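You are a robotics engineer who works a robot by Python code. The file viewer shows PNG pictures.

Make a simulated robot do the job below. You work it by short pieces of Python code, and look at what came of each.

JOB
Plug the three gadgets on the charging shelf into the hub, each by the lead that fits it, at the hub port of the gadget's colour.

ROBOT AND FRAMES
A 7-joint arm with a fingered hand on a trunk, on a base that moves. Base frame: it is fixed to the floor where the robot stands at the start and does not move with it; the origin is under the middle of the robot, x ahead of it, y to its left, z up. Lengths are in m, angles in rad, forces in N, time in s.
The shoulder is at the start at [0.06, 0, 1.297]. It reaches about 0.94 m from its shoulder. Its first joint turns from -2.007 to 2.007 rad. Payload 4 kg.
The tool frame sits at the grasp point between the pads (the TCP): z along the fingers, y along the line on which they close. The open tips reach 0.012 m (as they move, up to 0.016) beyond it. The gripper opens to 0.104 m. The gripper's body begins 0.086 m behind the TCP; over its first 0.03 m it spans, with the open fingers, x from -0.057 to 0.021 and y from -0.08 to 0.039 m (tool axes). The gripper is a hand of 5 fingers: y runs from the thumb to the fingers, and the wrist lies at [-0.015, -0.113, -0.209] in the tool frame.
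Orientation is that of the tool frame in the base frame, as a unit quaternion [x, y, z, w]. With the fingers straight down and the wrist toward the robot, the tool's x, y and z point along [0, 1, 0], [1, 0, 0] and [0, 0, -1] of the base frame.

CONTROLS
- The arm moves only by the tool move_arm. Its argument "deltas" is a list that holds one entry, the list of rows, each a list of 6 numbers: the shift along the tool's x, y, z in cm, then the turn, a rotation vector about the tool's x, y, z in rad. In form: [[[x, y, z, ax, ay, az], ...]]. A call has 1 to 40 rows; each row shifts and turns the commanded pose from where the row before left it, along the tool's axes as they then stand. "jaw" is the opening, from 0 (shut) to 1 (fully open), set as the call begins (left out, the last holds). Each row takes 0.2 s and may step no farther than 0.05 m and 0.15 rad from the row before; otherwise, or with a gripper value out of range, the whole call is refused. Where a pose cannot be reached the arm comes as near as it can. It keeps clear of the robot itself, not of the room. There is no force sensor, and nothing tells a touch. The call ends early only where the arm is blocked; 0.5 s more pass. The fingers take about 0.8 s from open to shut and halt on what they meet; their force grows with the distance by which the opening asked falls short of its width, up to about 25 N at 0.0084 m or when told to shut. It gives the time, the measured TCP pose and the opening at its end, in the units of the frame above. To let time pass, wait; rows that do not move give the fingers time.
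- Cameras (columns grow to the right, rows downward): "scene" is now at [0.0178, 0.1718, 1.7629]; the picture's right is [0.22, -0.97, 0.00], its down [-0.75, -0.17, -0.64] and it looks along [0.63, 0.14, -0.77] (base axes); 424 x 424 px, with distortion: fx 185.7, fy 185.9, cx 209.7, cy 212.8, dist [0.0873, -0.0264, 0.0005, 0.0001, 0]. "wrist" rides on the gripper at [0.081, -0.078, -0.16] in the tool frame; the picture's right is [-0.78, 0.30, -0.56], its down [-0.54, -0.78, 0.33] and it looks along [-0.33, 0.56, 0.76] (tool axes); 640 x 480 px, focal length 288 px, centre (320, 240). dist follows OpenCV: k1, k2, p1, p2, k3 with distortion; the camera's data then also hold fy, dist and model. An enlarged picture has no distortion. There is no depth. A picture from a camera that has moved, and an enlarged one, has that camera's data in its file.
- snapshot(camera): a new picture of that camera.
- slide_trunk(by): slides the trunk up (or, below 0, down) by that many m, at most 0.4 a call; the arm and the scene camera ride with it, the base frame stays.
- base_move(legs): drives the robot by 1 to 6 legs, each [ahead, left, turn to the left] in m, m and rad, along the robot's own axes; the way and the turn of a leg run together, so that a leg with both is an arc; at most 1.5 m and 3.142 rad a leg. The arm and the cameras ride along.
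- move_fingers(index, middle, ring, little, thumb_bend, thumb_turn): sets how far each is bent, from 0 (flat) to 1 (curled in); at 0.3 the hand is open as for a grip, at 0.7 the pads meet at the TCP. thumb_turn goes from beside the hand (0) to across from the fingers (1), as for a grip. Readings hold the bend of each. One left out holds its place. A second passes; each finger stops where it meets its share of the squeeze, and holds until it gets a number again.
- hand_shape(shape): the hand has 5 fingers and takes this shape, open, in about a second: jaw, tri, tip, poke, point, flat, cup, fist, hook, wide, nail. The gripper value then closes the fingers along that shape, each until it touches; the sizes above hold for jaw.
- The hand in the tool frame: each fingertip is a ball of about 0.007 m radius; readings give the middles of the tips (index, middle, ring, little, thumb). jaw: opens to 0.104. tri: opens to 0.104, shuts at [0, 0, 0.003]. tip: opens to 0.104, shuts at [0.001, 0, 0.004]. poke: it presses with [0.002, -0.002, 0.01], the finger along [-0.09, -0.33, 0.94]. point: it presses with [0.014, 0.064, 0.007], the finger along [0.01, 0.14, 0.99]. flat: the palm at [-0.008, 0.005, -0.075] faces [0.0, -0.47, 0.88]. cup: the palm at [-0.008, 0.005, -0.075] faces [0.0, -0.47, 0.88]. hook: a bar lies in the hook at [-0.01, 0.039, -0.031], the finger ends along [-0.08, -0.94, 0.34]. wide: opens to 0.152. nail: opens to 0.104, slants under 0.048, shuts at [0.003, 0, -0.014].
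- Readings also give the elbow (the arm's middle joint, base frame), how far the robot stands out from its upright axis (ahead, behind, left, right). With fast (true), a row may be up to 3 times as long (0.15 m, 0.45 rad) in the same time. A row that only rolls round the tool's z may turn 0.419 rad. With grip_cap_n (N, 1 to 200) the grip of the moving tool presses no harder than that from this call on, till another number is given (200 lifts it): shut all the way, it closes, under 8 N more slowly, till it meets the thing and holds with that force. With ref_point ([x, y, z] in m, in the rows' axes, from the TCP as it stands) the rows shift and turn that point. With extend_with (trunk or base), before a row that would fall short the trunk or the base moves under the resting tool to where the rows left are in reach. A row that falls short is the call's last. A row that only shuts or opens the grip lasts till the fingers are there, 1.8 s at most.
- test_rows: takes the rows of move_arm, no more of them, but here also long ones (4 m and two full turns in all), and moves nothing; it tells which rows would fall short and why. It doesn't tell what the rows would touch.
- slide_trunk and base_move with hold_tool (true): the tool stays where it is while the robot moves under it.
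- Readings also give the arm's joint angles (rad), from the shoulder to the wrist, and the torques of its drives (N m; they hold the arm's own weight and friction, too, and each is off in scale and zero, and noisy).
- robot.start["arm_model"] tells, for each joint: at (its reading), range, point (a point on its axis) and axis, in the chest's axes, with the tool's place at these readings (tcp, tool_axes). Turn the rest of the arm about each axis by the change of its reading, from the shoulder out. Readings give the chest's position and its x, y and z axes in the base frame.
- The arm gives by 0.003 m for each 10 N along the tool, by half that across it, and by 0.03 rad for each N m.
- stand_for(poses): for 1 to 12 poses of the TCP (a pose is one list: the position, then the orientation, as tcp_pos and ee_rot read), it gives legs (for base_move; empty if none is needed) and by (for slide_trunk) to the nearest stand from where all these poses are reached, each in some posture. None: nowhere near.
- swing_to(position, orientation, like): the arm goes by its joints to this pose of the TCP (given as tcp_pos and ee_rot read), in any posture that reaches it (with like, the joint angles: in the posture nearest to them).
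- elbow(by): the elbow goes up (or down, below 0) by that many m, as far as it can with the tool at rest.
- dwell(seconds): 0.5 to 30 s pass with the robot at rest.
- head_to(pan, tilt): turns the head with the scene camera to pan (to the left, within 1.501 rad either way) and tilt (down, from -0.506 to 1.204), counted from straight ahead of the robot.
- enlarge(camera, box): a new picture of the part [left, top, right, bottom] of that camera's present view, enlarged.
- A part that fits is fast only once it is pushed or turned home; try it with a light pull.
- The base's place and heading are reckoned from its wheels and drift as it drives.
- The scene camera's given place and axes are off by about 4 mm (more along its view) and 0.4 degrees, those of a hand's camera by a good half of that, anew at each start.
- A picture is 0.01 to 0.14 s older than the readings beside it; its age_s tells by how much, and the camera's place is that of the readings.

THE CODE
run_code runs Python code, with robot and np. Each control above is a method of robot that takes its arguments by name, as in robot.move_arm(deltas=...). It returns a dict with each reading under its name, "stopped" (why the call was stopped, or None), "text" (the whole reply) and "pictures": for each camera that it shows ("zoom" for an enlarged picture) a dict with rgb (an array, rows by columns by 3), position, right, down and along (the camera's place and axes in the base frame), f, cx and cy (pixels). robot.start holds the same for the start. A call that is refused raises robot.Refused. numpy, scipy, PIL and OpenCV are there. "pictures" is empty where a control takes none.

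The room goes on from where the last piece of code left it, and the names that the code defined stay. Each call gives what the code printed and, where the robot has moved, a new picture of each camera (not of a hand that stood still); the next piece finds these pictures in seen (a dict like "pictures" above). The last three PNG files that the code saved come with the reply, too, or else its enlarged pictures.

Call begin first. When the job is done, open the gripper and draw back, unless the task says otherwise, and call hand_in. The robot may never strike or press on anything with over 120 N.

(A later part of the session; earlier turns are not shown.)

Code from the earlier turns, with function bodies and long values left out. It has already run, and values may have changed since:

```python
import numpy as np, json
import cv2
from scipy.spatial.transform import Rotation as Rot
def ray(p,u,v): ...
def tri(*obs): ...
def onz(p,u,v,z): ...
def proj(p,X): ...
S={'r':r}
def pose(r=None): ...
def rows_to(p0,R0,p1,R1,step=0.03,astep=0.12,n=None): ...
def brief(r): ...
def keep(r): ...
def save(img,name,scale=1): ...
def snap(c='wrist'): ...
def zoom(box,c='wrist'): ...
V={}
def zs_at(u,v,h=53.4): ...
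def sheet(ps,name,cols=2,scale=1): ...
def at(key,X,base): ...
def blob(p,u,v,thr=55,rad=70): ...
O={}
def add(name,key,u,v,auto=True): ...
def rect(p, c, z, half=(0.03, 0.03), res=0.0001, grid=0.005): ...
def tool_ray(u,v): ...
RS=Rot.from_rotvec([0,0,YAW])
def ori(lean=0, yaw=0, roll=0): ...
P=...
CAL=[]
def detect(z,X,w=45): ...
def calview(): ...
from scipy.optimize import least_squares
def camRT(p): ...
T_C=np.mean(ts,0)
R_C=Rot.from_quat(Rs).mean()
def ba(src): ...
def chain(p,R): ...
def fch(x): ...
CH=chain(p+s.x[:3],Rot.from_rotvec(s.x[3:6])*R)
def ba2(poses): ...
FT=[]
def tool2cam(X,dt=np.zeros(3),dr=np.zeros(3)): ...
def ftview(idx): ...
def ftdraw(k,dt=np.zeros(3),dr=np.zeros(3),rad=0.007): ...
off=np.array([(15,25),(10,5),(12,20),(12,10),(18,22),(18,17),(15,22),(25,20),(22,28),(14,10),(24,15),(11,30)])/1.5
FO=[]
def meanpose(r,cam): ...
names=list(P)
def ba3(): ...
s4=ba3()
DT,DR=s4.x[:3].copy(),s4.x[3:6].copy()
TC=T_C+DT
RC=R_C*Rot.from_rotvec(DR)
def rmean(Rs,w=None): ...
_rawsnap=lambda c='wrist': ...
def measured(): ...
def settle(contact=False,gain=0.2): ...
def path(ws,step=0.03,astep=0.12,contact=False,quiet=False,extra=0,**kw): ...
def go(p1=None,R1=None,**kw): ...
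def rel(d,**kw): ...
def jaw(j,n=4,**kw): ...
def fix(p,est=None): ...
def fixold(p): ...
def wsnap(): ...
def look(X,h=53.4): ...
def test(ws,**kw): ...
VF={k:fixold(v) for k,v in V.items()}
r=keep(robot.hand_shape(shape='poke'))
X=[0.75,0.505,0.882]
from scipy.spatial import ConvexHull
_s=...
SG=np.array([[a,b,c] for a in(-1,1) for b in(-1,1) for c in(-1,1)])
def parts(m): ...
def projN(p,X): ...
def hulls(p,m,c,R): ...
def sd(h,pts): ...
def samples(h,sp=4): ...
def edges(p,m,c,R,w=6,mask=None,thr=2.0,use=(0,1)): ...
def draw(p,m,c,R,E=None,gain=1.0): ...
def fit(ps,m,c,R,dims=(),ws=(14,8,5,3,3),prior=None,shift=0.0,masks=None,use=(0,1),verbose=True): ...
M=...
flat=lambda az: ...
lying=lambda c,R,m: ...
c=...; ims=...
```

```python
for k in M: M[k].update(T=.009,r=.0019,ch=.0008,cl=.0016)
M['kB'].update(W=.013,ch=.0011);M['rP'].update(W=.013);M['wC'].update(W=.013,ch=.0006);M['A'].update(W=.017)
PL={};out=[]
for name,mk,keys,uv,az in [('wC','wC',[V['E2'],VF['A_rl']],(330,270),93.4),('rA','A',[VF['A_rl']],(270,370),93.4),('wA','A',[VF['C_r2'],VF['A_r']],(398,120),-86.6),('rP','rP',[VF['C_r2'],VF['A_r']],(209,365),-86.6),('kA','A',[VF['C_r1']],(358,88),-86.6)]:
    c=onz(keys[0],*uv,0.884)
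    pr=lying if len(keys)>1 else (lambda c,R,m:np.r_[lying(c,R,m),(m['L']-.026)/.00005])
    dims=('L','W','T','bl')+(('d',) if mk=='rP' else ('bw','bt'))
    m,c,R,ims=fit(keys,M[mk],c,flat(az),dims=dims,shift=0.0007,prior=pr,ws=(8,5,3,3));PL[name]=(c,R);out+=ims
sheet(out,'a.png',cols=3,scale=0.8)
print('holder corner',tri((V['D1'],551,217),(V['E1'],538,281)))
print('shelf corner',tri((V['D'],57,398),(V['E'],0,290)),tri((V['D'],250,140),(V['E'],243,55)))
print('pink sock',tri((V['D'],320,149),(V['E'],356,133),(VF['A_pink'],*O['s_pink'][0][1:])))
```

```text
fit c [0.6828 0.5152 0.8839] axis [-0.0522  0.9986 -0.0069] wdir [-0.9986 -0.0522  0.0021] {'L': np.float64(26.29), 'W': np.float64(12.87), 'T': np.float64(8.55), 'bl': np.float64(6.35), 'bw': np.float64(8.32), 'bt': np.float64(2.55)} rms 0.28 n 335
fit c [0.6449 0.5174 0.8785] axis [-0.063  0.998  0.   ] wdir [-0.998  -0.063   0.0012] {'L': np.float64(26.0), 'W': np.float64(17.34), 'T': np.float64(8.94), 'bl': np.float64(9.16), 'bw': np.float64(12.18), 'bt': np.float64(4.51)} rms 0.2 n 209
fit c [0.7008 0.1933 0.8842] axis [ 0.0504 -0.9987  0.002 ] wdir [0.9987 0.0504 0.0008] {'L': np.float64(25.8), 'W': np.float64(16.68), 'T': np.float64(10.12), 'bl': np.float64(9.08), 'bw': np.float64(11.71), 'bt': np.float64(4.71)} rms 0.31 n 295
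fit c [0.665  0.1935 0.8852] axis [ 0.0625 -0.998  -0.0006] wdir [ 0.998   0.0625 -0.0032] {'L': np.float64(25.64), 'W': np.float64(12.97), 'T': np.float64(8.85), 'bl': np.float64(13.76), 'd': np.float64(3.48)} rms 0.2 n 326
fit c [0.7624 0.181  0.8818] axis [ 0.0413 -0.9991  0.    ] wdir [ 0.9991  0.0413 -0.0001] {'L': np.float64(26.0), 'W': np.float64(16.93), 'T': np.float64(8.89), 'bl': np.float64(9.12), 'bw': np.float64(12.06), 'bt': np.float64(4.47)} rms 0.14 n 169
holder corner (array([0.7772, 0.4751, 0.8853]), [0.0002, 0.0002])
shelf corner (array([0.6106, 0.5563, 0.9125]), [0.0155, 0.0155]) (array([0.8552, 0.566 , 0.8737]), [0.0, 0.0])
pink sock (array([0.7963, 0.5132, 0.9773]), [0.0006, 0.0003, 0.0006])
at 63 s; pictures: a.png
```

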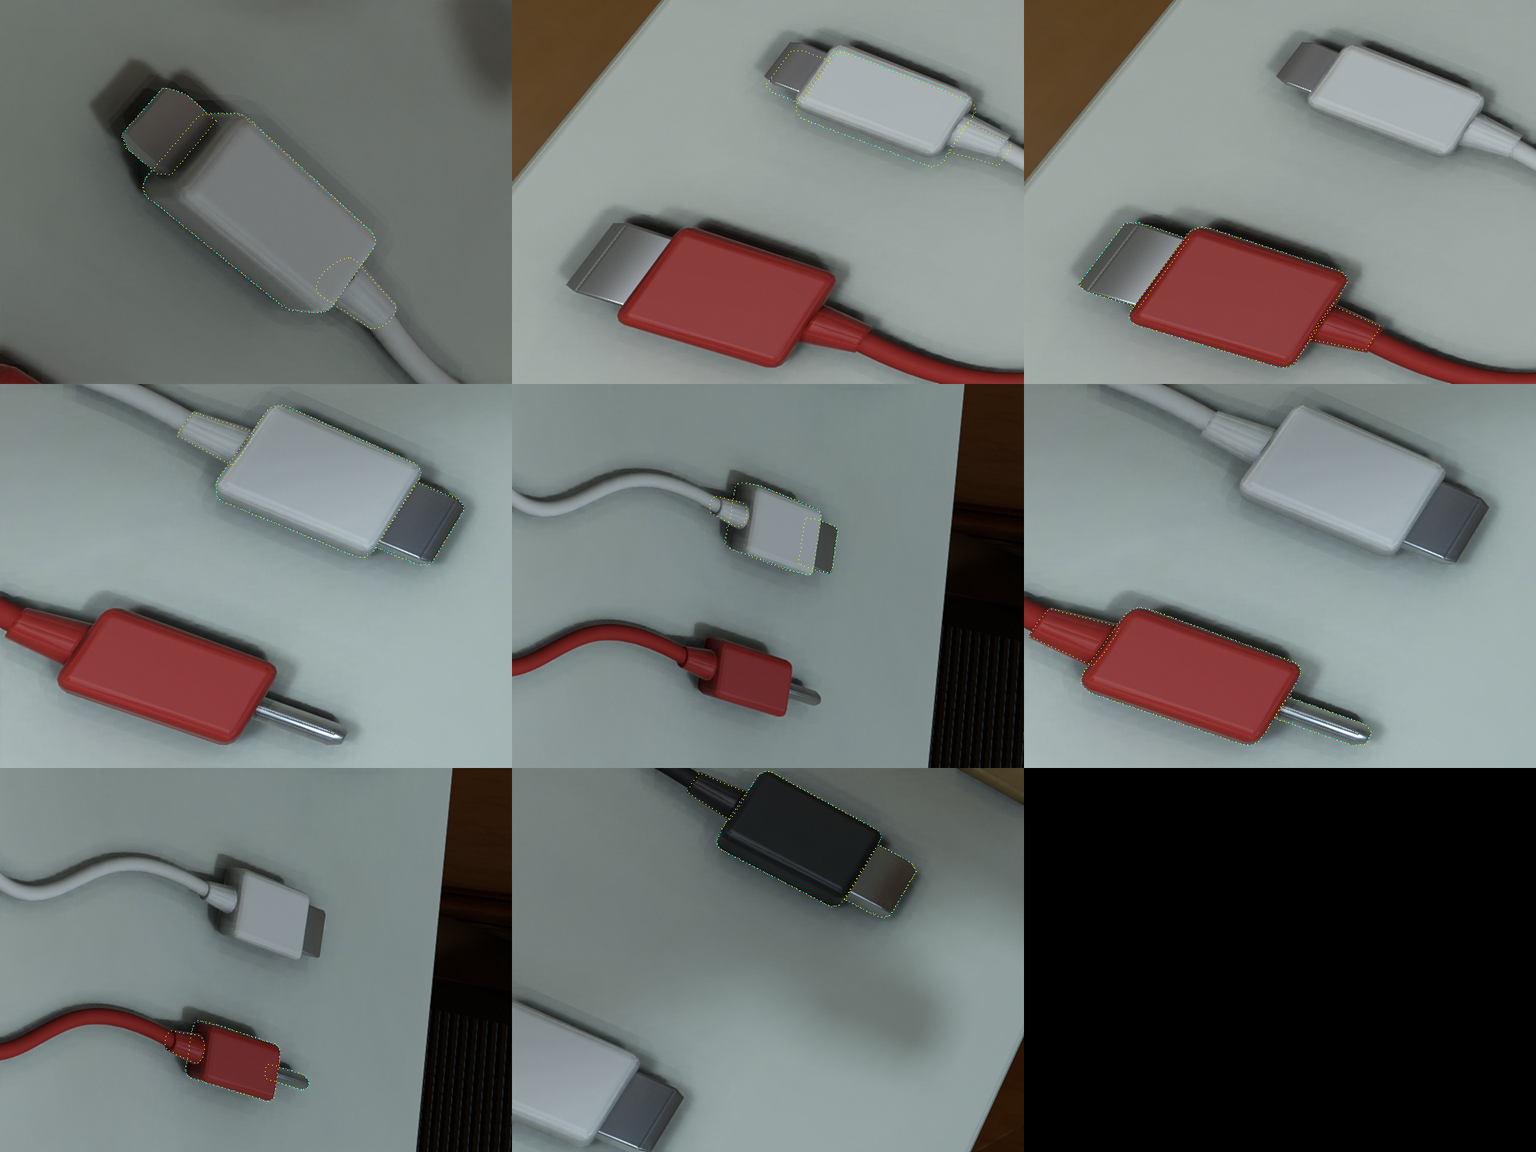

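```python
P['s_pink']=np.array([0.7963,0.5135,0.9773])
ZT=0.8795
EX=RS.apply([1,0,0]);EY=RS.apply([0,1,0]);EZ=np.array([0,0,1.])
def tcp_for(X,R,pt): return np.array(X,float)-R.apply(pt)
PK=np.array([0.0027,-0.0006,0.0032])
Rp=ori(0,0,-30)
X0=np.array([0.748,0.5038,0])+EX*0.0165-EY*0.003
go(tcp_for([0.73,0.49,0.94],Rp,PK),Rp)
go(tcp_for([X0[0],X0[1],0.905],Rp,PK),Rp,step=0.015)
z=look([0.757,0.50,0.89]);save(z['rgb'],'a.png')
```

```text
t 65.2 at [0.7286 0.4875 0.9422] dev mm [-0.5  0.3 -0.9] deg [-0.2 -0.2 -0.1] open 0.0
t 66.5 at [0.7634 0.4982 0.9078] dev mm [-0.3 -0.9 -0.3] deg [-0.2 -0.2 -0. ] open 0.0
at 66 s; pictures: scene, wrist, a.png
```

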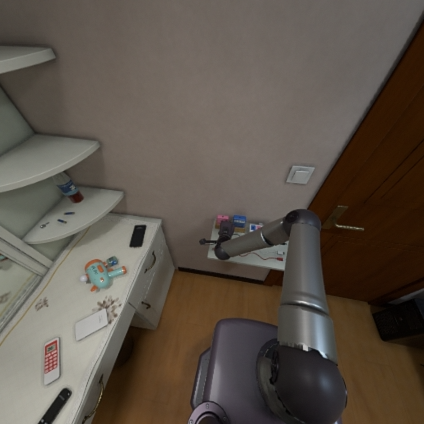

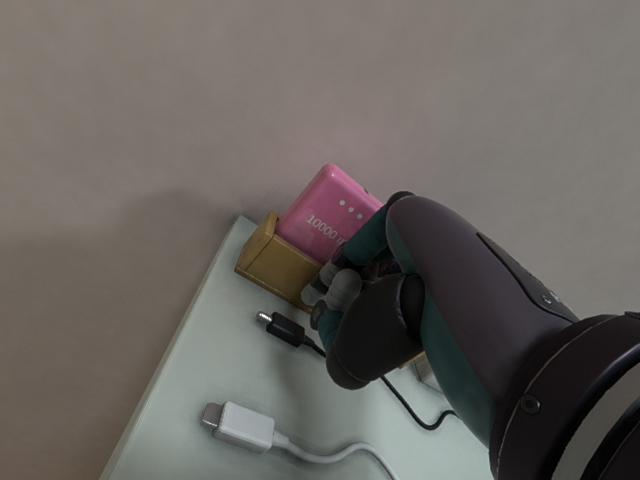

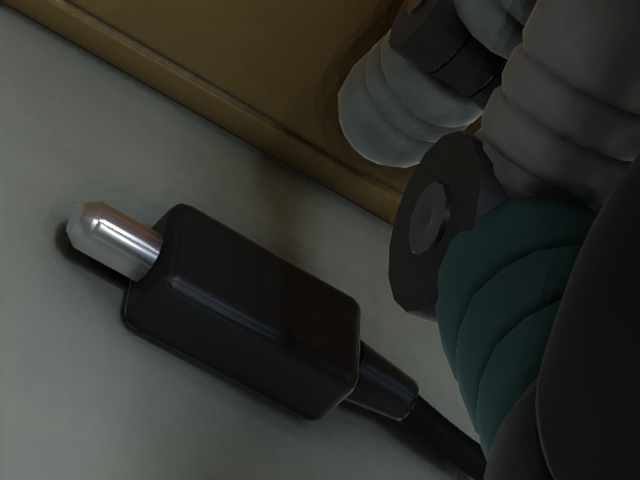

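```python
go(tcp_for([X0[0],X0[1],0.888],Rp,PK),Rp,step=0.006)
z1=look([0.757,0.50,0.886])
rel(-EX*0.018,step=0.004)
z2=look([0.74,0.50,0.886])
sheet([z1,z2],'a.png')
```

```text
t 67.5 at [0.7637 0.4986 0.8903] dev mm [-0.  -0.5 -0.8] deg [-0.2 -0.3  0.1] open 0.0
t 69.0 at [0.7462 0.4982 0.8903] dev mm [ 0.5  0.3 -0.7] deg [-0.1 -0.2 -0. ] open 0.0
at 69 s; pictures: scene, wrist, a.png
```

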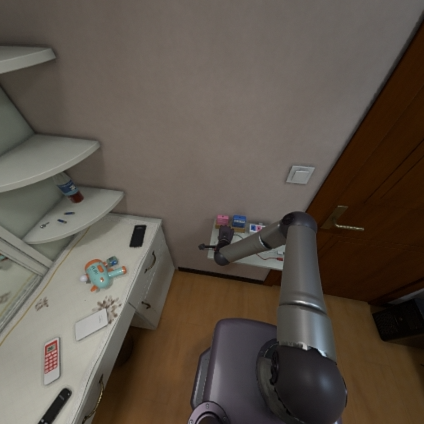

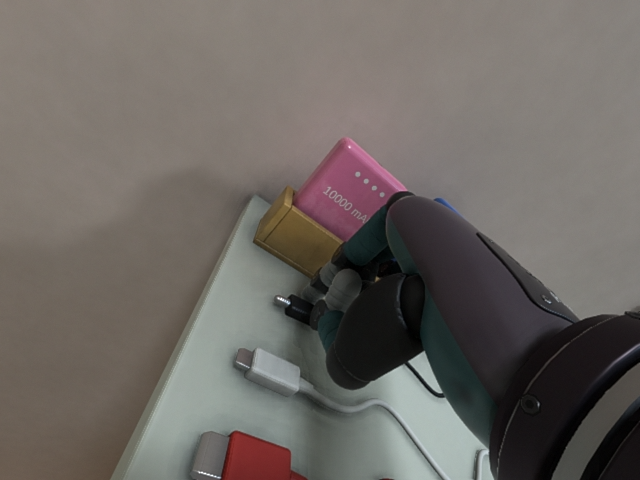

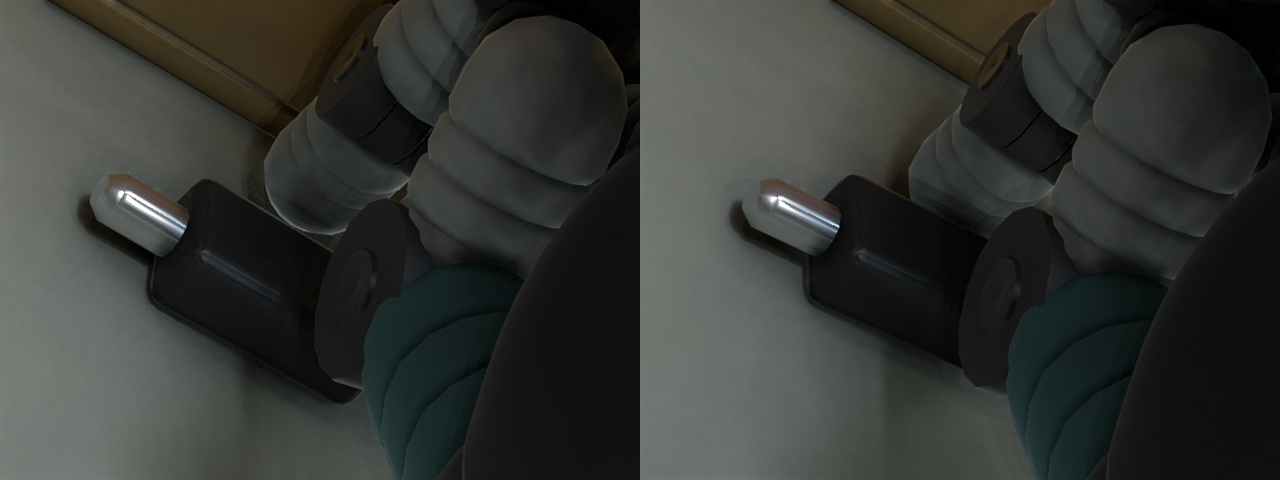

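```python
rel(-EX*0.009,step=0.004)
rel(EX*0.008,step=0.004)
def shiftof(a,b,box):
    x0,y0,x1,y1=box
    A=cv2.cvtColor(a,cv2.COLOR_RGB2GRAY).astype(np.float32);B=cv2.cvtColor(b,cv2.COLOR_RGB2GRAY).astype(np.float32)
    res=cv2.matchTemplate(B,A[y0:y1,x0:x1],cv2.TM_CCOEFF_NORMED);j,i=np.unravel_index(res.argmax(),res.shape)
    def sub(l,c,r): return 0.5*(l-r)/(l-2*c+r)
    try: return np.array([i+sub(*res[j,i-1:i+2])-x0,j+sub(*res[j-1:j+2,i])-y0]),res.max()
    except Exception: return np.array([i-x0,j-y0]),res.max()
FB=[260,250,366.8,330]
ref=zoom(FB)['rgb'];save(ref,'a.png')
for k in range(7):
    r=rel([0,0,-0.0006],quiet=True,contact=True)
    im=zoom(FB)['rgb']
    sh,sc=shiftof(ref,im,(340,100,420,180))
    print('ball z cmd %.4f meas %.4f'%((S['cmd'][0]+Rp.apply(PK))[2],(S['meas'][0]+Rp.apply(PK))[2]),sh.round(2),r['joint torques'],r['fingertips'][0])
    if np.linalg.norm(sh)>5: break
rel([0,0,0.01])
```

```text
t 70.0 at [0.7374 0.4978 0.8914] dev mm [0.6 0.4 0.6] deg [-0.1 -0.2 -0. ] open 0.0
t 71.5 at [0.745  0.4984 0.8901] dev mm [ 0.1  0.4 -0.8] deg [-0.1 -0.1  0. ] open 0.0
ball z cmd 0.8871 meas 0.8871 [-0.01  0.01] [0.42, -20.33, 4.86, 0.0, -0.88, -1.0, 0.0] [0.003, 0.0008, 0.0029]
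ball z cmd 0.8865 meas 0.8864 [-0.01  0.01] [-0.09, -19.59, 4.7, -0.87, -0.95, -0.85, 0.0] [0.003, 0.0008, 0.0029]
ball z cmd 0.8859 meas 0.8862 [-0.   -0.01] [0.24, -19.28, 4.74, -0.21, -0.85, -0.99, -0.05] [0.003, 0.0008, 0.0029]
ball z cmd 0.8853 meas 0.8850 [ 0.   -0.01] [0.08, -19.48, 5.12, -0.78, -0.84, -0.96, 0.0] [0.003, 0.0008, 0.0029]
ball z cmd 0.8847 meas 0.8862 [-0.   -0.05] [0.38, -19.2, 5.02, -0.42, -0.83, -0.81, 0.08] [0.003, 0.0008, 0.0029]
ball z cmd 0.8841 meas 0.8861 [ 0.   -0.07] [0.64, -19.44, 5.01, -0.74, -0.73, -0.91, -0.07] [0.0017, 0.0013, 0.0031]
ball z cmd 0.8835 meas 0.8852 [2.72 0.22] [0.75, -18.24, 4.27, -0.1, -0.66, -0.95, -0.01] [0.0017, 0.0013, 0.0031]
t 75.0 at [0.7444 0.4998 0.8967] dev mm [-0.6  1.7  0.2] deg [-0.  -0.1 -0. ] open 0.0
at 75 s; pictures: scene, wrist, a.png
```

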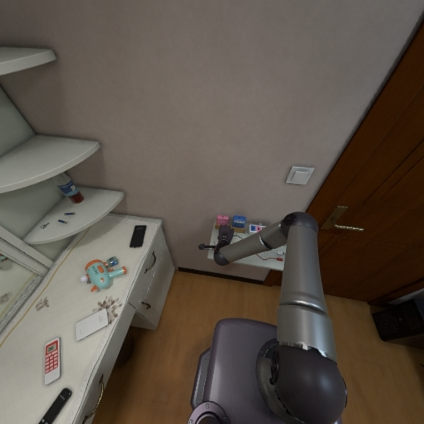

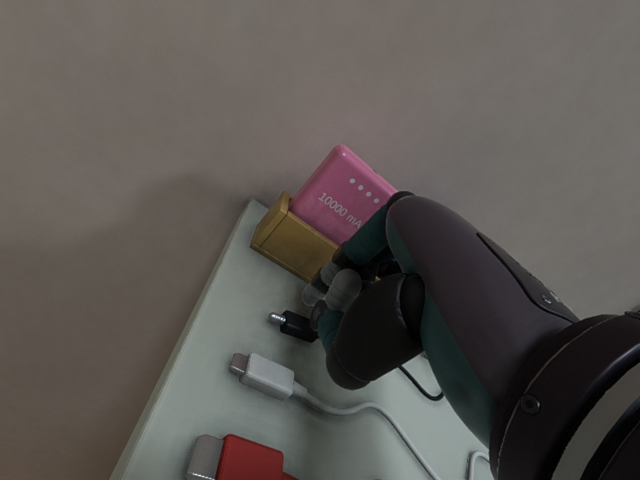

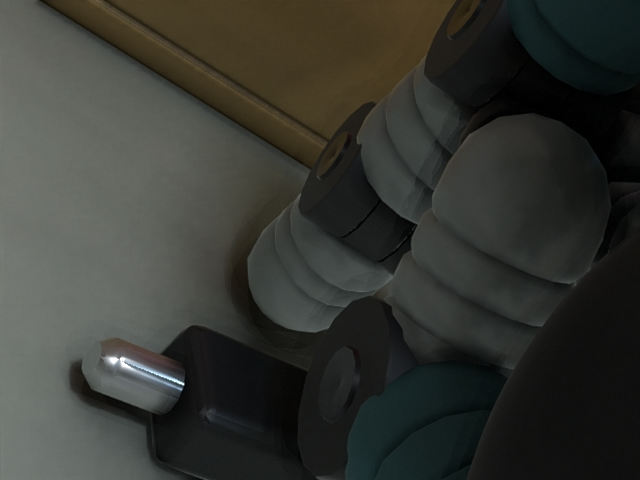

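```python
ZT=0.879
go([0.715,0.49,0.95],ori(0,0,-15))
go([0.70,0.48,0.96],ori(20))
keep(robot.hand_shape(shape='tip'));jaw(0.27,5)
print(S['r']['opening'],S['r']['fingertips'])
go([0.722,0.495,0.915],ori(42),step=0.02)
def onplane(c,R,m): return np.r_[R.apply([0,0,1])[:2]/0.01,(c[2]-ZT-0.0045)/0.0007]
z=look([0.724,0.503,0.8835])
m,c,R,ims=fit([z],M['kB'],[0.724,0.5025,0.8835],flat(93.4),prior=onplane,ws=(20,14,8,5,3,3))
save(ims[0],'a.png')
```

```text
t 76.6 at [0.715  0.4897 0.9504] dev mm [-0.  -0.3  0.4] deg [ 0.1 -0.2 -0.2] open 0.0
t 78.4 at [0.7003 0.4785 0.9601] dev mm [ 0.3 -1.5  0.1] deg [ 0.2 -0.1  0.1] open 0.0
0.0259 [[0.0002, 0.02, 0.0037], [-0.0092, -0.0047, -0.0473], [-0.0249, -0.007, -0.0556], [-0.0357, -0.0095, -0.0611], [-0.0002, -0.0227, 0.0023]]
t 83.2 at [0.7224 0.4933 0.9144] dev mm [ 0.4 -1.7 -0.6] deg [ 0.2 -0.   0.1] open 0.0259
fit c [0.7249 0.5023 0.8824] axis [-0.2372  0.9714 -0.0045] wdir [-0.9715 -0.2372 -0.0025] {} rms 0.34 n 159
at 83 s; pictures: scene, wrist, a.png
```

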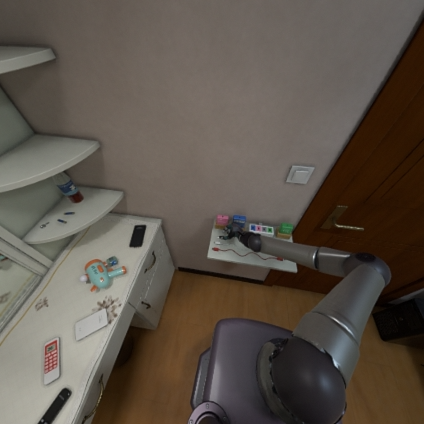

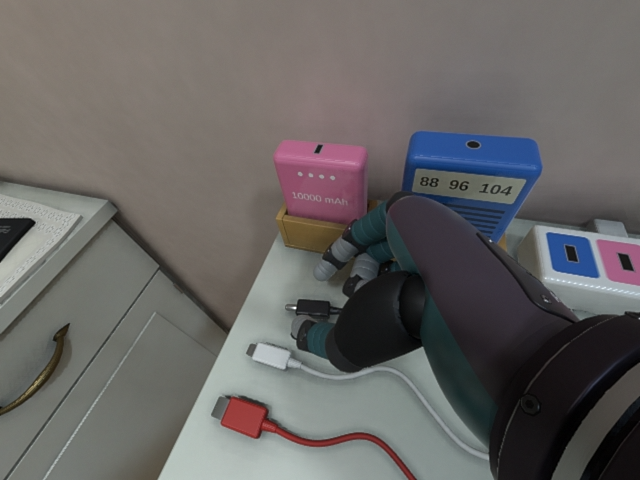

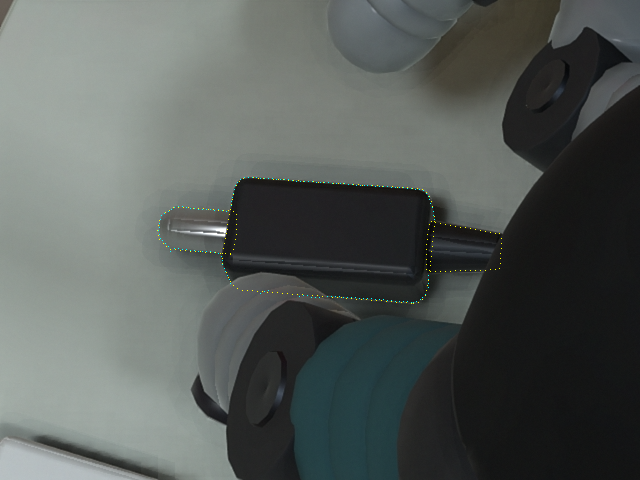

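```python
PC=np.array([0.001,0,0.0033])
def az(R): a=R.apply([1,0,0]);return np.degrees(np.arctan2(a[1],a[0]))
def pinch_at(X,Rh): return tcp_for(X,Rh,PC)
def pinchpos(k='est'): return S[k][0]+S[k][1].apply(PC)
def intool(c,R):
    tp,tR=S['est'];return tR.inv().apply(c-tp),tR.inv()*R
def inworld(ct,Rt,k='est'):
    tp,tR=S[k];return tp+tR.apply(ct),tR*Rt
Rh=ori(10,az(R)-93.4)
go(pinch_at([c[0],c[1],0.905],Rh),Rh,step=0.01)
z=look(c)
m,c,R,ims=fit([z],M['kB'],c,R,prior=onplane,ws=(10,5,3,3))
go(pinch_at([c[0],c[1],0.8866],Rh),Rh,step=0.005)
z2=look(c)
m,c,R,ims2=fit([z2],M['kB'],c,R,prior=onplane,ws=(8,5,3,3));print(intool(c,R)[0])
r=jaw(0.0,6,grip_cap_n=5);print(r['opening'],r['fingertips'][0],r['fingertips'][4])
z3=look(c)
sheet([ims[0],ims2[0],z3],'a.png')
```

```text
t 84.8 at [0.7257 0.5012 0.9076] dev mm [ 0.4  0.4 -0.4] deg [-0.   0.2  0.2] open 0.0259
fit c [0.725  0.5013 0.8828] axis [-0.2302  0.9731 -0.0007] wdir [-0.9731 -0.2302 -0.0042] {} rms 0.28 n 129
t 86.2 at [0.7255 0.5001 0.8921] dev mm [0.1 0.3 2.4] deg [0.1 0.3 0.1] open 0.026
fit c [0.7256 0.5012 0.8818] axis [-0.2337  0.9723  0.0031] wdir [-0.9723 -0.2337 -0.0034] {} rms 0.29 n 184
[-0.0005  0.0005  0.0091]
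0.0 [0.0012, 0.0089, 0.0051] [-0.0001, -0.0141, 0.0036]
at 88 s; pictures: scene, wrist, a.png
```

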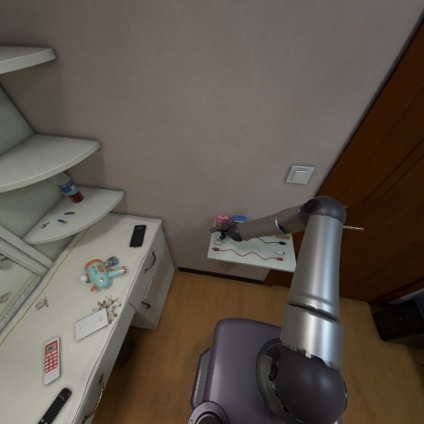

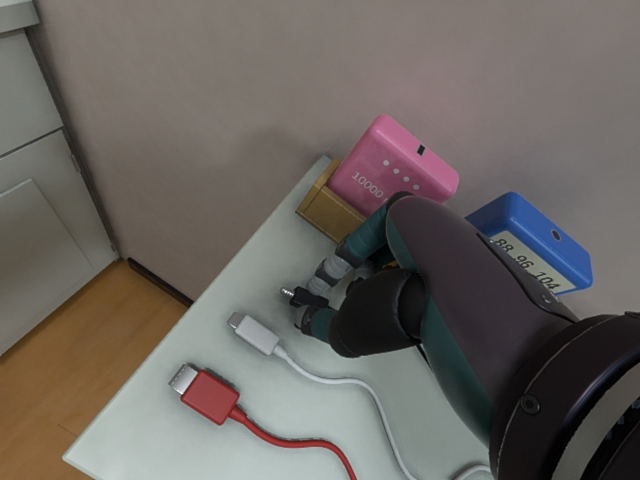

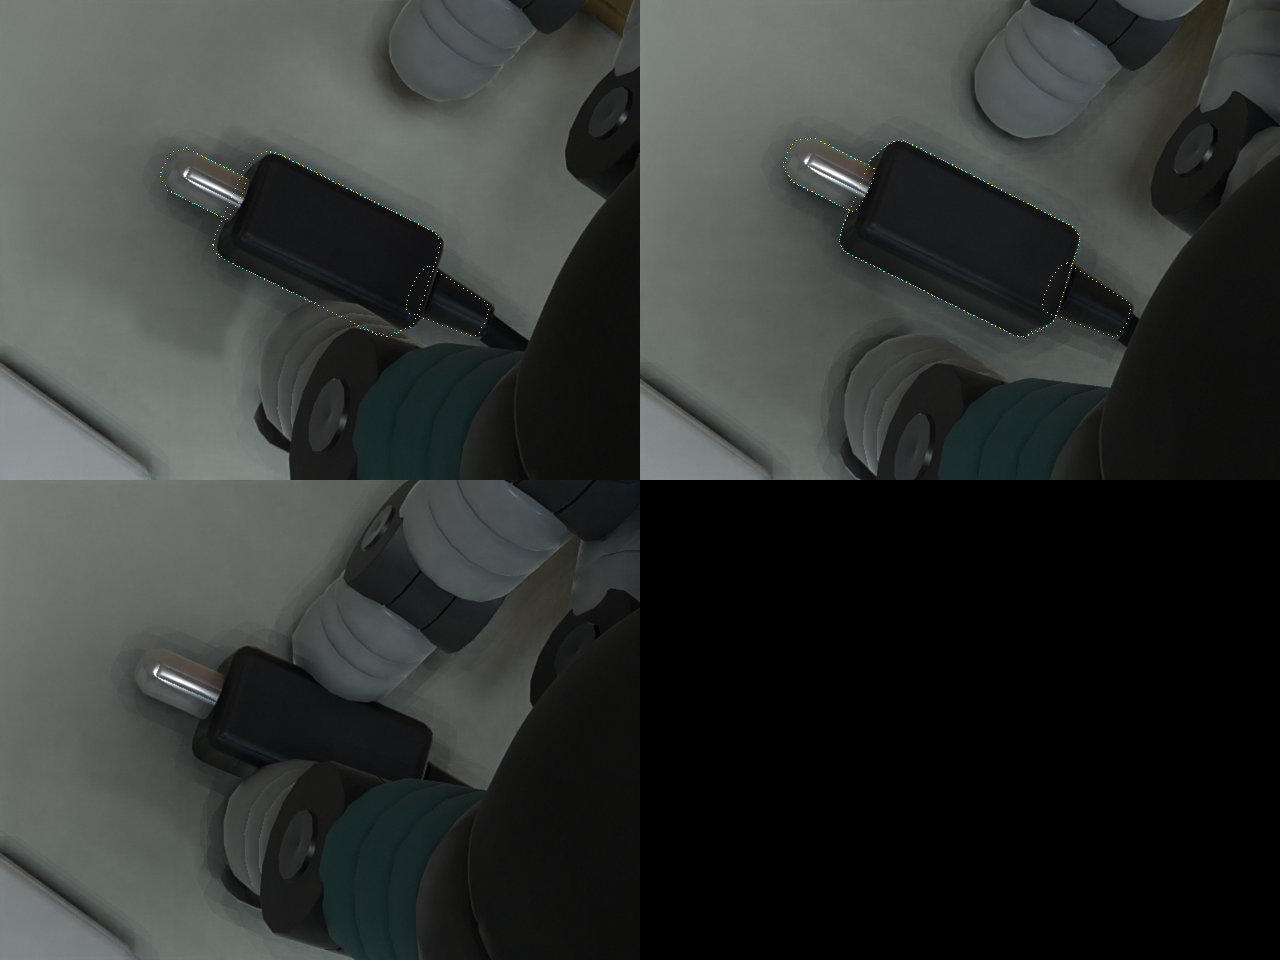

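```python
print(S['r']['text'])
mp,mR=measured();print('meas',mp,'cmd',S['cmd'][0],np.degrees((mR*S['cmd'][1].inv()).as_rotvec()))
S['est']=S['meas']
z3=look(c)
m_,c_,R_,ims=fit([z3],M['kB'],c,R,ws=(14,8,5,3,3));print(intool(c_,R_)[0],R_.apply([0,0,1]))
r=jaw(0.25,5);print(r['text'])
mp,mR=measured();print('meas',mp,'cmd',S['cmd'][0]);S['est']=S['meas']
z4=look(c)
m_,c_,R_,ims2=fit([z4],M['kB'],c,R,ws=(14,8,5,3,3));print(intool(c_,R_)[0],R_.apply([0,0,1]))
sheet(ims+ims2,'a.png')
```

```text
clock: 88.1
tcp_pos: [0.7234, 0.5001, 0.8917]
ee_rot: [0.615, 0.783, 0.05, -0.07]
opening: 0.0
shape: tip
bend: [0.65, 0.98, 1.0, 1.0, 0.69, 1.0]
fingertips: [[0.0012, 0.0089, 0.0051], [-0.0096, -0.0035, -0.0539], [-0.025, -0.0073, -0.0624], [-0.0356, -0.0081, -0.0679], [-0.0001, -0.0141, 0.0036]]
joint angles: [0.14, 1.356, 0.651, 1.578, 0.651, -0.428, -1.04]
joint torques: [0.24, -18.31, 2.74, -1.93, -0.28, -0.43, -0.13]
elbow: [0.5413, 0.2198, 1.3685]
joints allow a turn about the tool's z of: [2.793, -2.618]
trunk travel left (down, up): [-0.877, 0.113]
robot x, y, heading: [0.1436, 0.2715, 0.001]
stands out: [0.632, 0.276, 0.276, 0.276]
chest position: [0.1427, 0.2701, 1.2968]
chest axes: [[1.0, -0.0018, -0.0012], [0.0018, 1.0, -0.0007], [0.0012, 0.0007, 1.0]]
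head pan, tilt: [0.225, 0.871]
meas [0.7237 0.4996 0.8912] cmd [0.7254 0.4999 0.8902] [-0.1491  0.3122  0.0521]
fit c [0.7303 0.4985 0.87  ] axis [-0.2541  0.9643 -0.075 ] wdir [-0.9516 -0.2354  0.1976] {} rms 0.36 n 98
[-0.0063  0.0063  0.0204] [0.1728 0.1216 0.9774]
clock: 90.3
tcp_pos: [0.7248, 0.4999, 0.8911]
ee_rot: [0.615, 0.784, 0.052, -0.07]
opening: 0.0237
shape: tip
bend: [0.65, 0.95, 0.97, 0.98, 0.6, 1.0]
fingertips: [[0.0007, 0.0142, 0.0026], [-0.0092, -0.0037, -0.0511], [-0.0247, -0.0075, -0.058], [-0.0359, -0.0075, -0.0644], [0.0011, -0.0178, 0.0016]]
joint angles: [0.141, 1.361, 0.653, 1.576, 0.644, -0.431, -1.038]
joint torques: [-0.04, -19.44, 4.27, -1.8, -0.32, -0.23, -0.12]
elbow: [0.5396, 0.2217, 1.367]
joints allow a turn about the tool's z of: [2.793, -2.618]
trunk travel left (down, up): [-0.877, 0.113]
robot x, y, heading: [0.1436, 0.2715, 0.001]
stands out: [0.633, 0.276, 0.276, 0.276]
chest position: [0.1431, 0.2701, 1.2968]
chest axes: [[1.0, -0.0018, -0.0016], [0.0018, 1.0, -0.0007], [0.0016, 0.0007, 1.0]]
head pan, tilt: [0.225, 0.871]
meas [0.725  0.4997 0.891 ] cmd [0.7254 0.4999 0.8902]
fit c [0.7244 0.5003 0.8828] axis [-0.2735  0.9613  0.0326] wdir [-0.9612 -0.2718 -0.0477] {} rms 0.23 n 172
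[-0.0007 -0.0004  0.0083] [-0.037  -0.0444  0.9983]
at 90 s; pictures: scene, wrist, a.png
```

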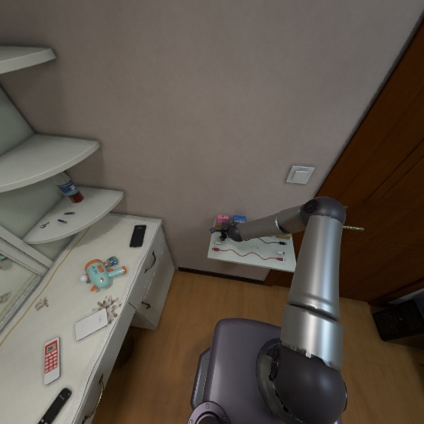

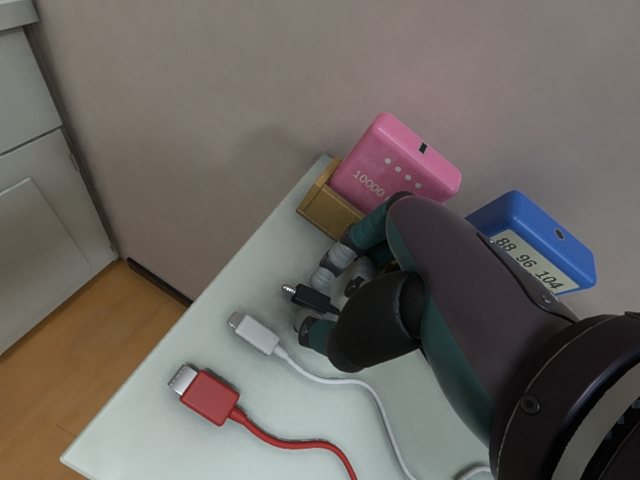

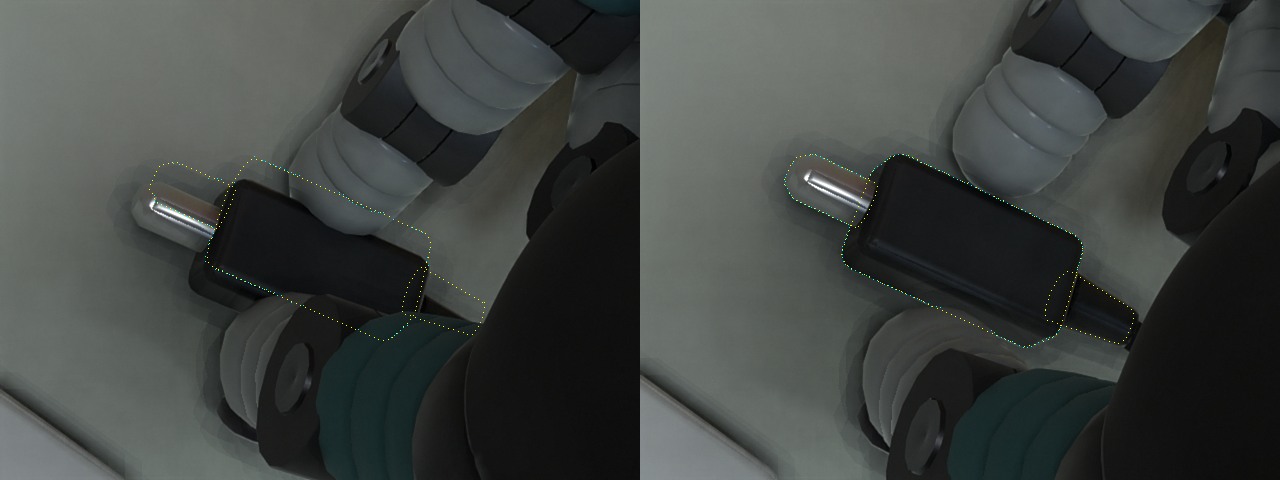

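```python
rel([0,0,0.004],step=0.002,contact=True)
rel([0,0,0.03],step=0.01)
go([0.66,0.48,1.05],ori(0))
cam=_rawsnap('scene');print(cam['position'])
Xs=np.array([0.52,0.52,1.55]);vd=Xs-cam['position'];vd/=np.linalg.norm(vd)
zt=np.cross([0,0,1],vd);zt/=np.linalg.norm(zt)
for sx in(-1,1):
  for rot in (0,30,-30,60,-60):
    xt=sx*vd;z_=Rot.from_rotvec(vd*np.radians(rot)).apply(zt);Rv=Rot.from_matrix(np.array([xt,np.cross(z_,xt),z_]).T)
    print(sx,rot,'wrist',Xs+Rv.apply([-0.015,-0.113,-0.209]),np.degrees((Rv*ori(0).inv()).magnitude()))
    if sx==-1: test([([0.62,0.48,1.3],ori(0,0,-30)),(Xs,Rv)])
```

```text
t 91.5 at [0.7241 0.4996 0.8936] dev mm [-1.2 -0.3 -0.6] deg [-0.1  0.1  0.1] open 0.0288
t 92.9 at [0.7259 0.5001 0.9233] dev mm [ 0.6  0.2 -0.9] deg [-0.1  0.1  0.2] open 0.0284
t 94.6 at [0.6598 0.4803 1.0504] dev mm [-0.2  0.3  0.4] deg [ 0.3  0.1 -0.2] open 0.0284
[0.1609 0.4413 1.7623]
-1 0 wrist [0.5222 0.3065 1.4446] 108.69024030175201
every row is in reach
fingertips at the last pose, as now bent (base frame): [[0.529, 0.525, 1.568], [0.536, 0.475, 1.542], [0.549, 0.469, 1.532], [0.561, 0.465, 1.525], [0.509, 0.52, 1.532]]
-1 30 wrist [0.4605 0.3795 1.3673] 122.07933540711052
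every row is in reach
fingertips at the last pose, as now bent (base frame): [[0.531, 0.515, 1.567], [0.523, 0.48, 1.522], [0.534, 0.477, 1.509], [0.543, 0.473, 1.499], [0.509, 0.53, 1.536]]
-1 -30 wrist [0.5868 0.2915 1.5482] 100.13640531093135
every row is in reach
fingertips at the last pose, as now bent (base frame): [[0.525, 0.534, 1.564], [0.546, 0.481, 1.563], [0.562, 0.476, 1.556], [0.575, 0.472, 1.553], [0.512, 0.51, 1.533]]
-1 60 wrist [0.4181 0.4909 1.3368] 138.71832500485587
every row is in reach
fingertips at the last pose, as now bent (base frame): [[0.53, 0.506, 1.562], [0.511, 0.497, 1.509], [0.521, 0.498, 1.493], [0.528, 0.497, 1.482], [0.512, 0.538, 1.543]]
-1 -60 wrist [0.6368 0.3384 1.6503] 97.84088942715769
every row is in reach
fingertips at the last pose, as now bent (base frame): [[0.519, 0.539, 1.556], [0.552, 0.498, 1.579], [0.57, 0.496, 1.576], [0.584, 0.494, 1.575], [0.517, 0.501, 1.539]]
1 0 wrist [0.6073 0.3252 1.6554] 132.80836043632243
1 30 wrist [0.5549 0.2845 1.5518] 154.40798100281
1 -30 wrist [0.6328 0.4173 1.7327] 113.0181087246608
1 60 wrist [0.4898 0.3062 1.4497] 176.83853918624004
1 -60 wrist [0.6248 0.5362 1.7632] 96.52427388929225
at 95 s; pictures: scene, wrist
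```

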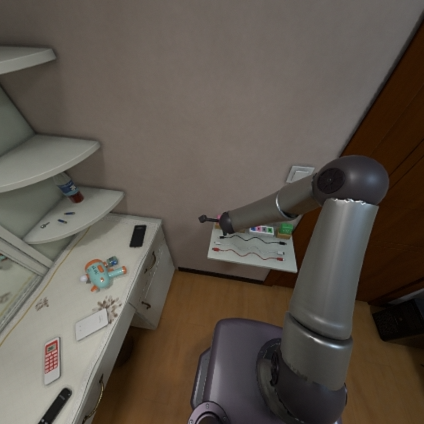

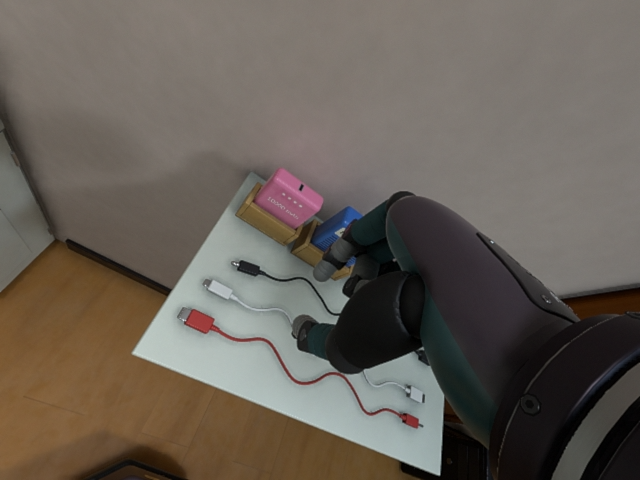

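```python
xt=-vd;Rv=Rot.from_matrix(np.array([xt,np.cross(zt,xt),zt]).T)
path([([0.62,0.48,1.3],ori(0,0,-30)),(Xs,Rv)],step=0.04)
keep(robot.head_to(pan=float(np.arctan2(vd[1],vd[0])),tilt=0.5))
def slook(X,h=35):
    p=_rawsnap('scene');q=np.array(X)-p['position'];q=np.array([q@p['right'],q@p['down'],q@p['along']])
    K=np.array([[p['f'],0,p['cx']],[0,p['fy'],p['cy']],[0,0,1.]])
    u,v=cv2.projectPoints(q[None],np.zeros(3),np.zeros(3),K,np.array(p['dist']))[0][0,0]
    return zoom([u-h,v-h,u+h,v+h],'scene')
Xv=Xs+Rv.apply([0,0,-0.03])
ims=[]
jaw(0.15);ims.append(slook(Xv))
keep(robot.hand_shape(shape='nail'));jaw(0.28,5);ims.append(slook(Xv));jaw(0.15);ims.append(slook(Xv))
keep(robot.hand_shape(shape='jaw'));jaw(0.15,5);ims.append(slook(Xv))
sheet(ims,'a.png',scale=1.7)
```

```text
t 99.7 at [0.5194 0.5192 1.5494] dev mm [-0.6 -0.8 -0.6] deg [ 0.1 -0.2  0.1] open 0.0284
at 111 s; pictures: scene, wrist, a.png
```

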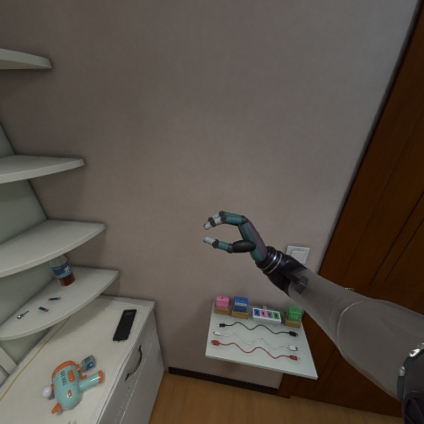

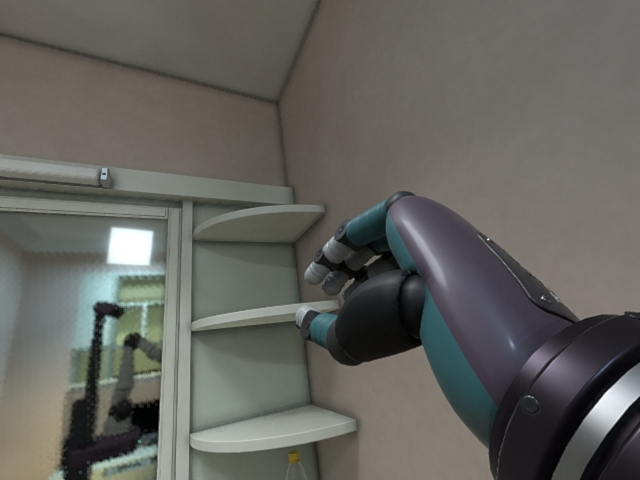

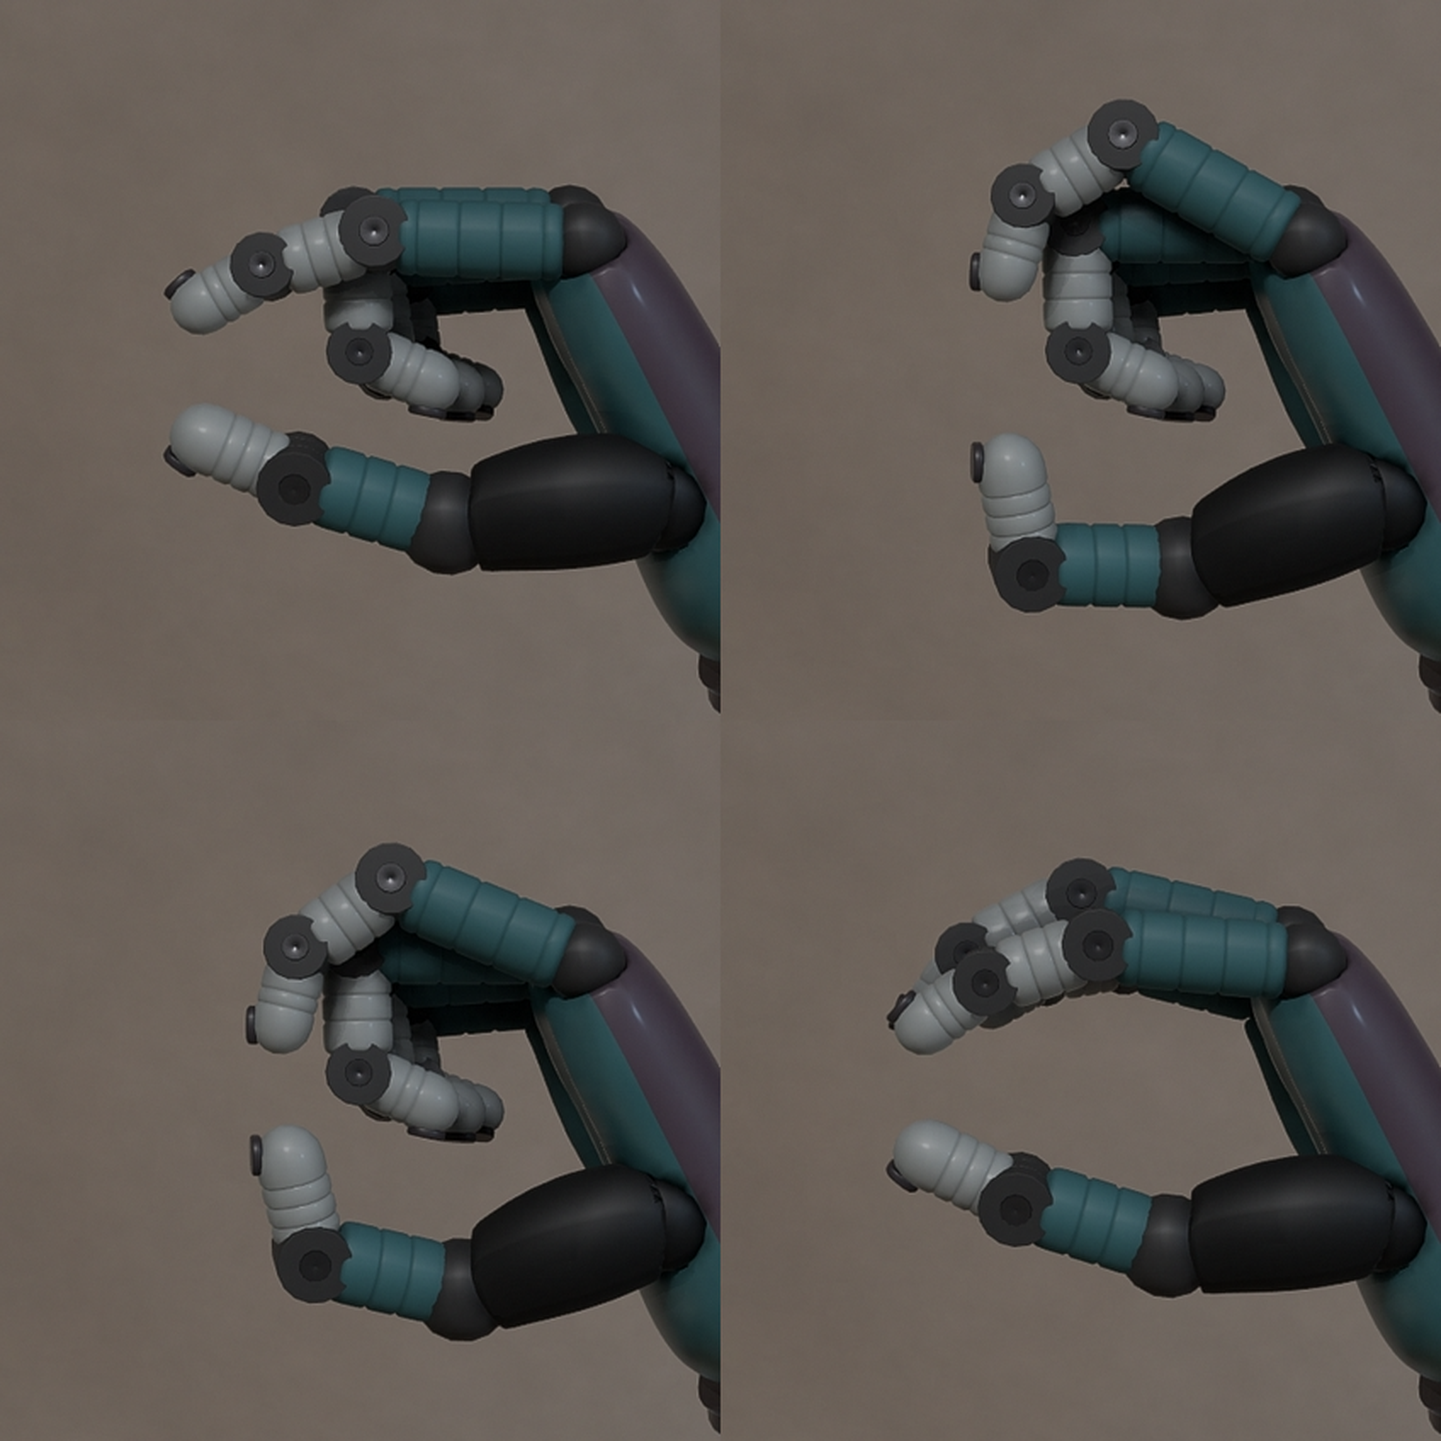

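```python
keep(robot.hand_shape(shape='poke'))
path([([0.62,0.48,1.3],ori(0,0,-30)),([0.70,0.48,1.0],ori(0,0,-30))],step=0.04)
keep(robot.head_to(pan=-0.15,tilt=0.95))
go(tcp_for([0.742,0.485,0.92],Rp,PK),Rp,step=0.02)
z=look([0.7244,0.5003,0.8835])
m,c,R,ims=fit([z],M['kB'],[0.7244,0.5003,0.8835],flat(105),prior=onplane,ws=(14,8,5,3,3));print(az(R))
save(ims[0],'a.png')
```

```text
t 118.0 at [0.7    0.48   1.0002] dev mm [ 0.  -0.   0.2] deg [-0.1 -0.2  0.1] open 0.0
t 120.8 at [0.7415 0.4836 0.9232] dev mm [0.4 1.4 0.1] deg [-0.1 -0.1  0.2] open 0.0
fit c [0.7245 0.5001 0.8828] axis [-0.2632  0.9647  0.0049] wdir [-0.9647 -0.2633  0.0019] {} rms 0.24 n 162
105.26299555228135
at 121 s; pictures: scene, wrist, a.png
```

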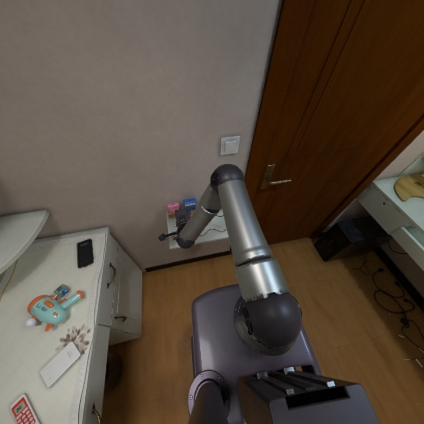

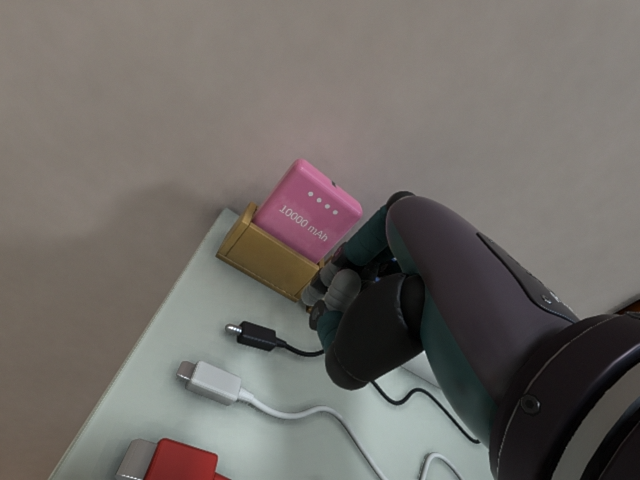

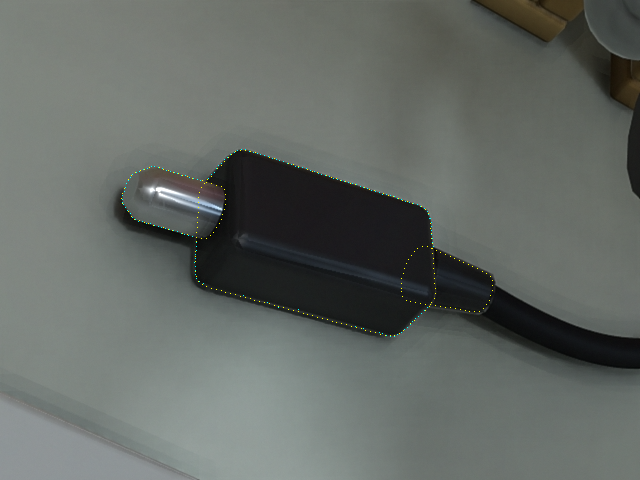

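```python
def setz(X,z): return np.array([X[0],X[1],z])
a=R.apply([1,0,0]);w=-R.apply([0,1,0])
X0=c-a*0.011+w*0.0165
go(tcp_for(setz(X0,0.9),Rp,PK),step=0.01,quiet=True)
go(tcp_for(setz(X0,0.8868),Rp,PK),step=0.005,quiet=True)
rel(-w*0.0095,step=0.003)
rel(w*0.004,step=0.003,quiet=True)
rel([0.004,-0.008,0.025],step=0.01)
z=look(c)
m,c,R,ims=fit([z],M['kB'],c-w*0.002,flat(92),prior=onplane,ws=(20,14,8,5,3,3));print(az(R))
save(ims[0],'a.png')
```

```text
t 124.0 at [0.7341 0.4883 0.8899] dev mm [ 1.1 -0.4  0.1] deg [-0.  -0.1  0.1] open 0.0
t 126.2 at [0.7409 0.482  0.9149] dev mm [-0.4  0.2  0.1] deg [ 0.1 -0.1  0.1] open 0.0
fit c [0.7209 0.4998 0.883 ] axis [-0.2285  0.9735 -0.0058] wdir [-0.9735 -0.2284  0.0048] {} rms 0.3 n 206
103.20723475834863
at 126 s; pictures: scene, wrist, a.png
```

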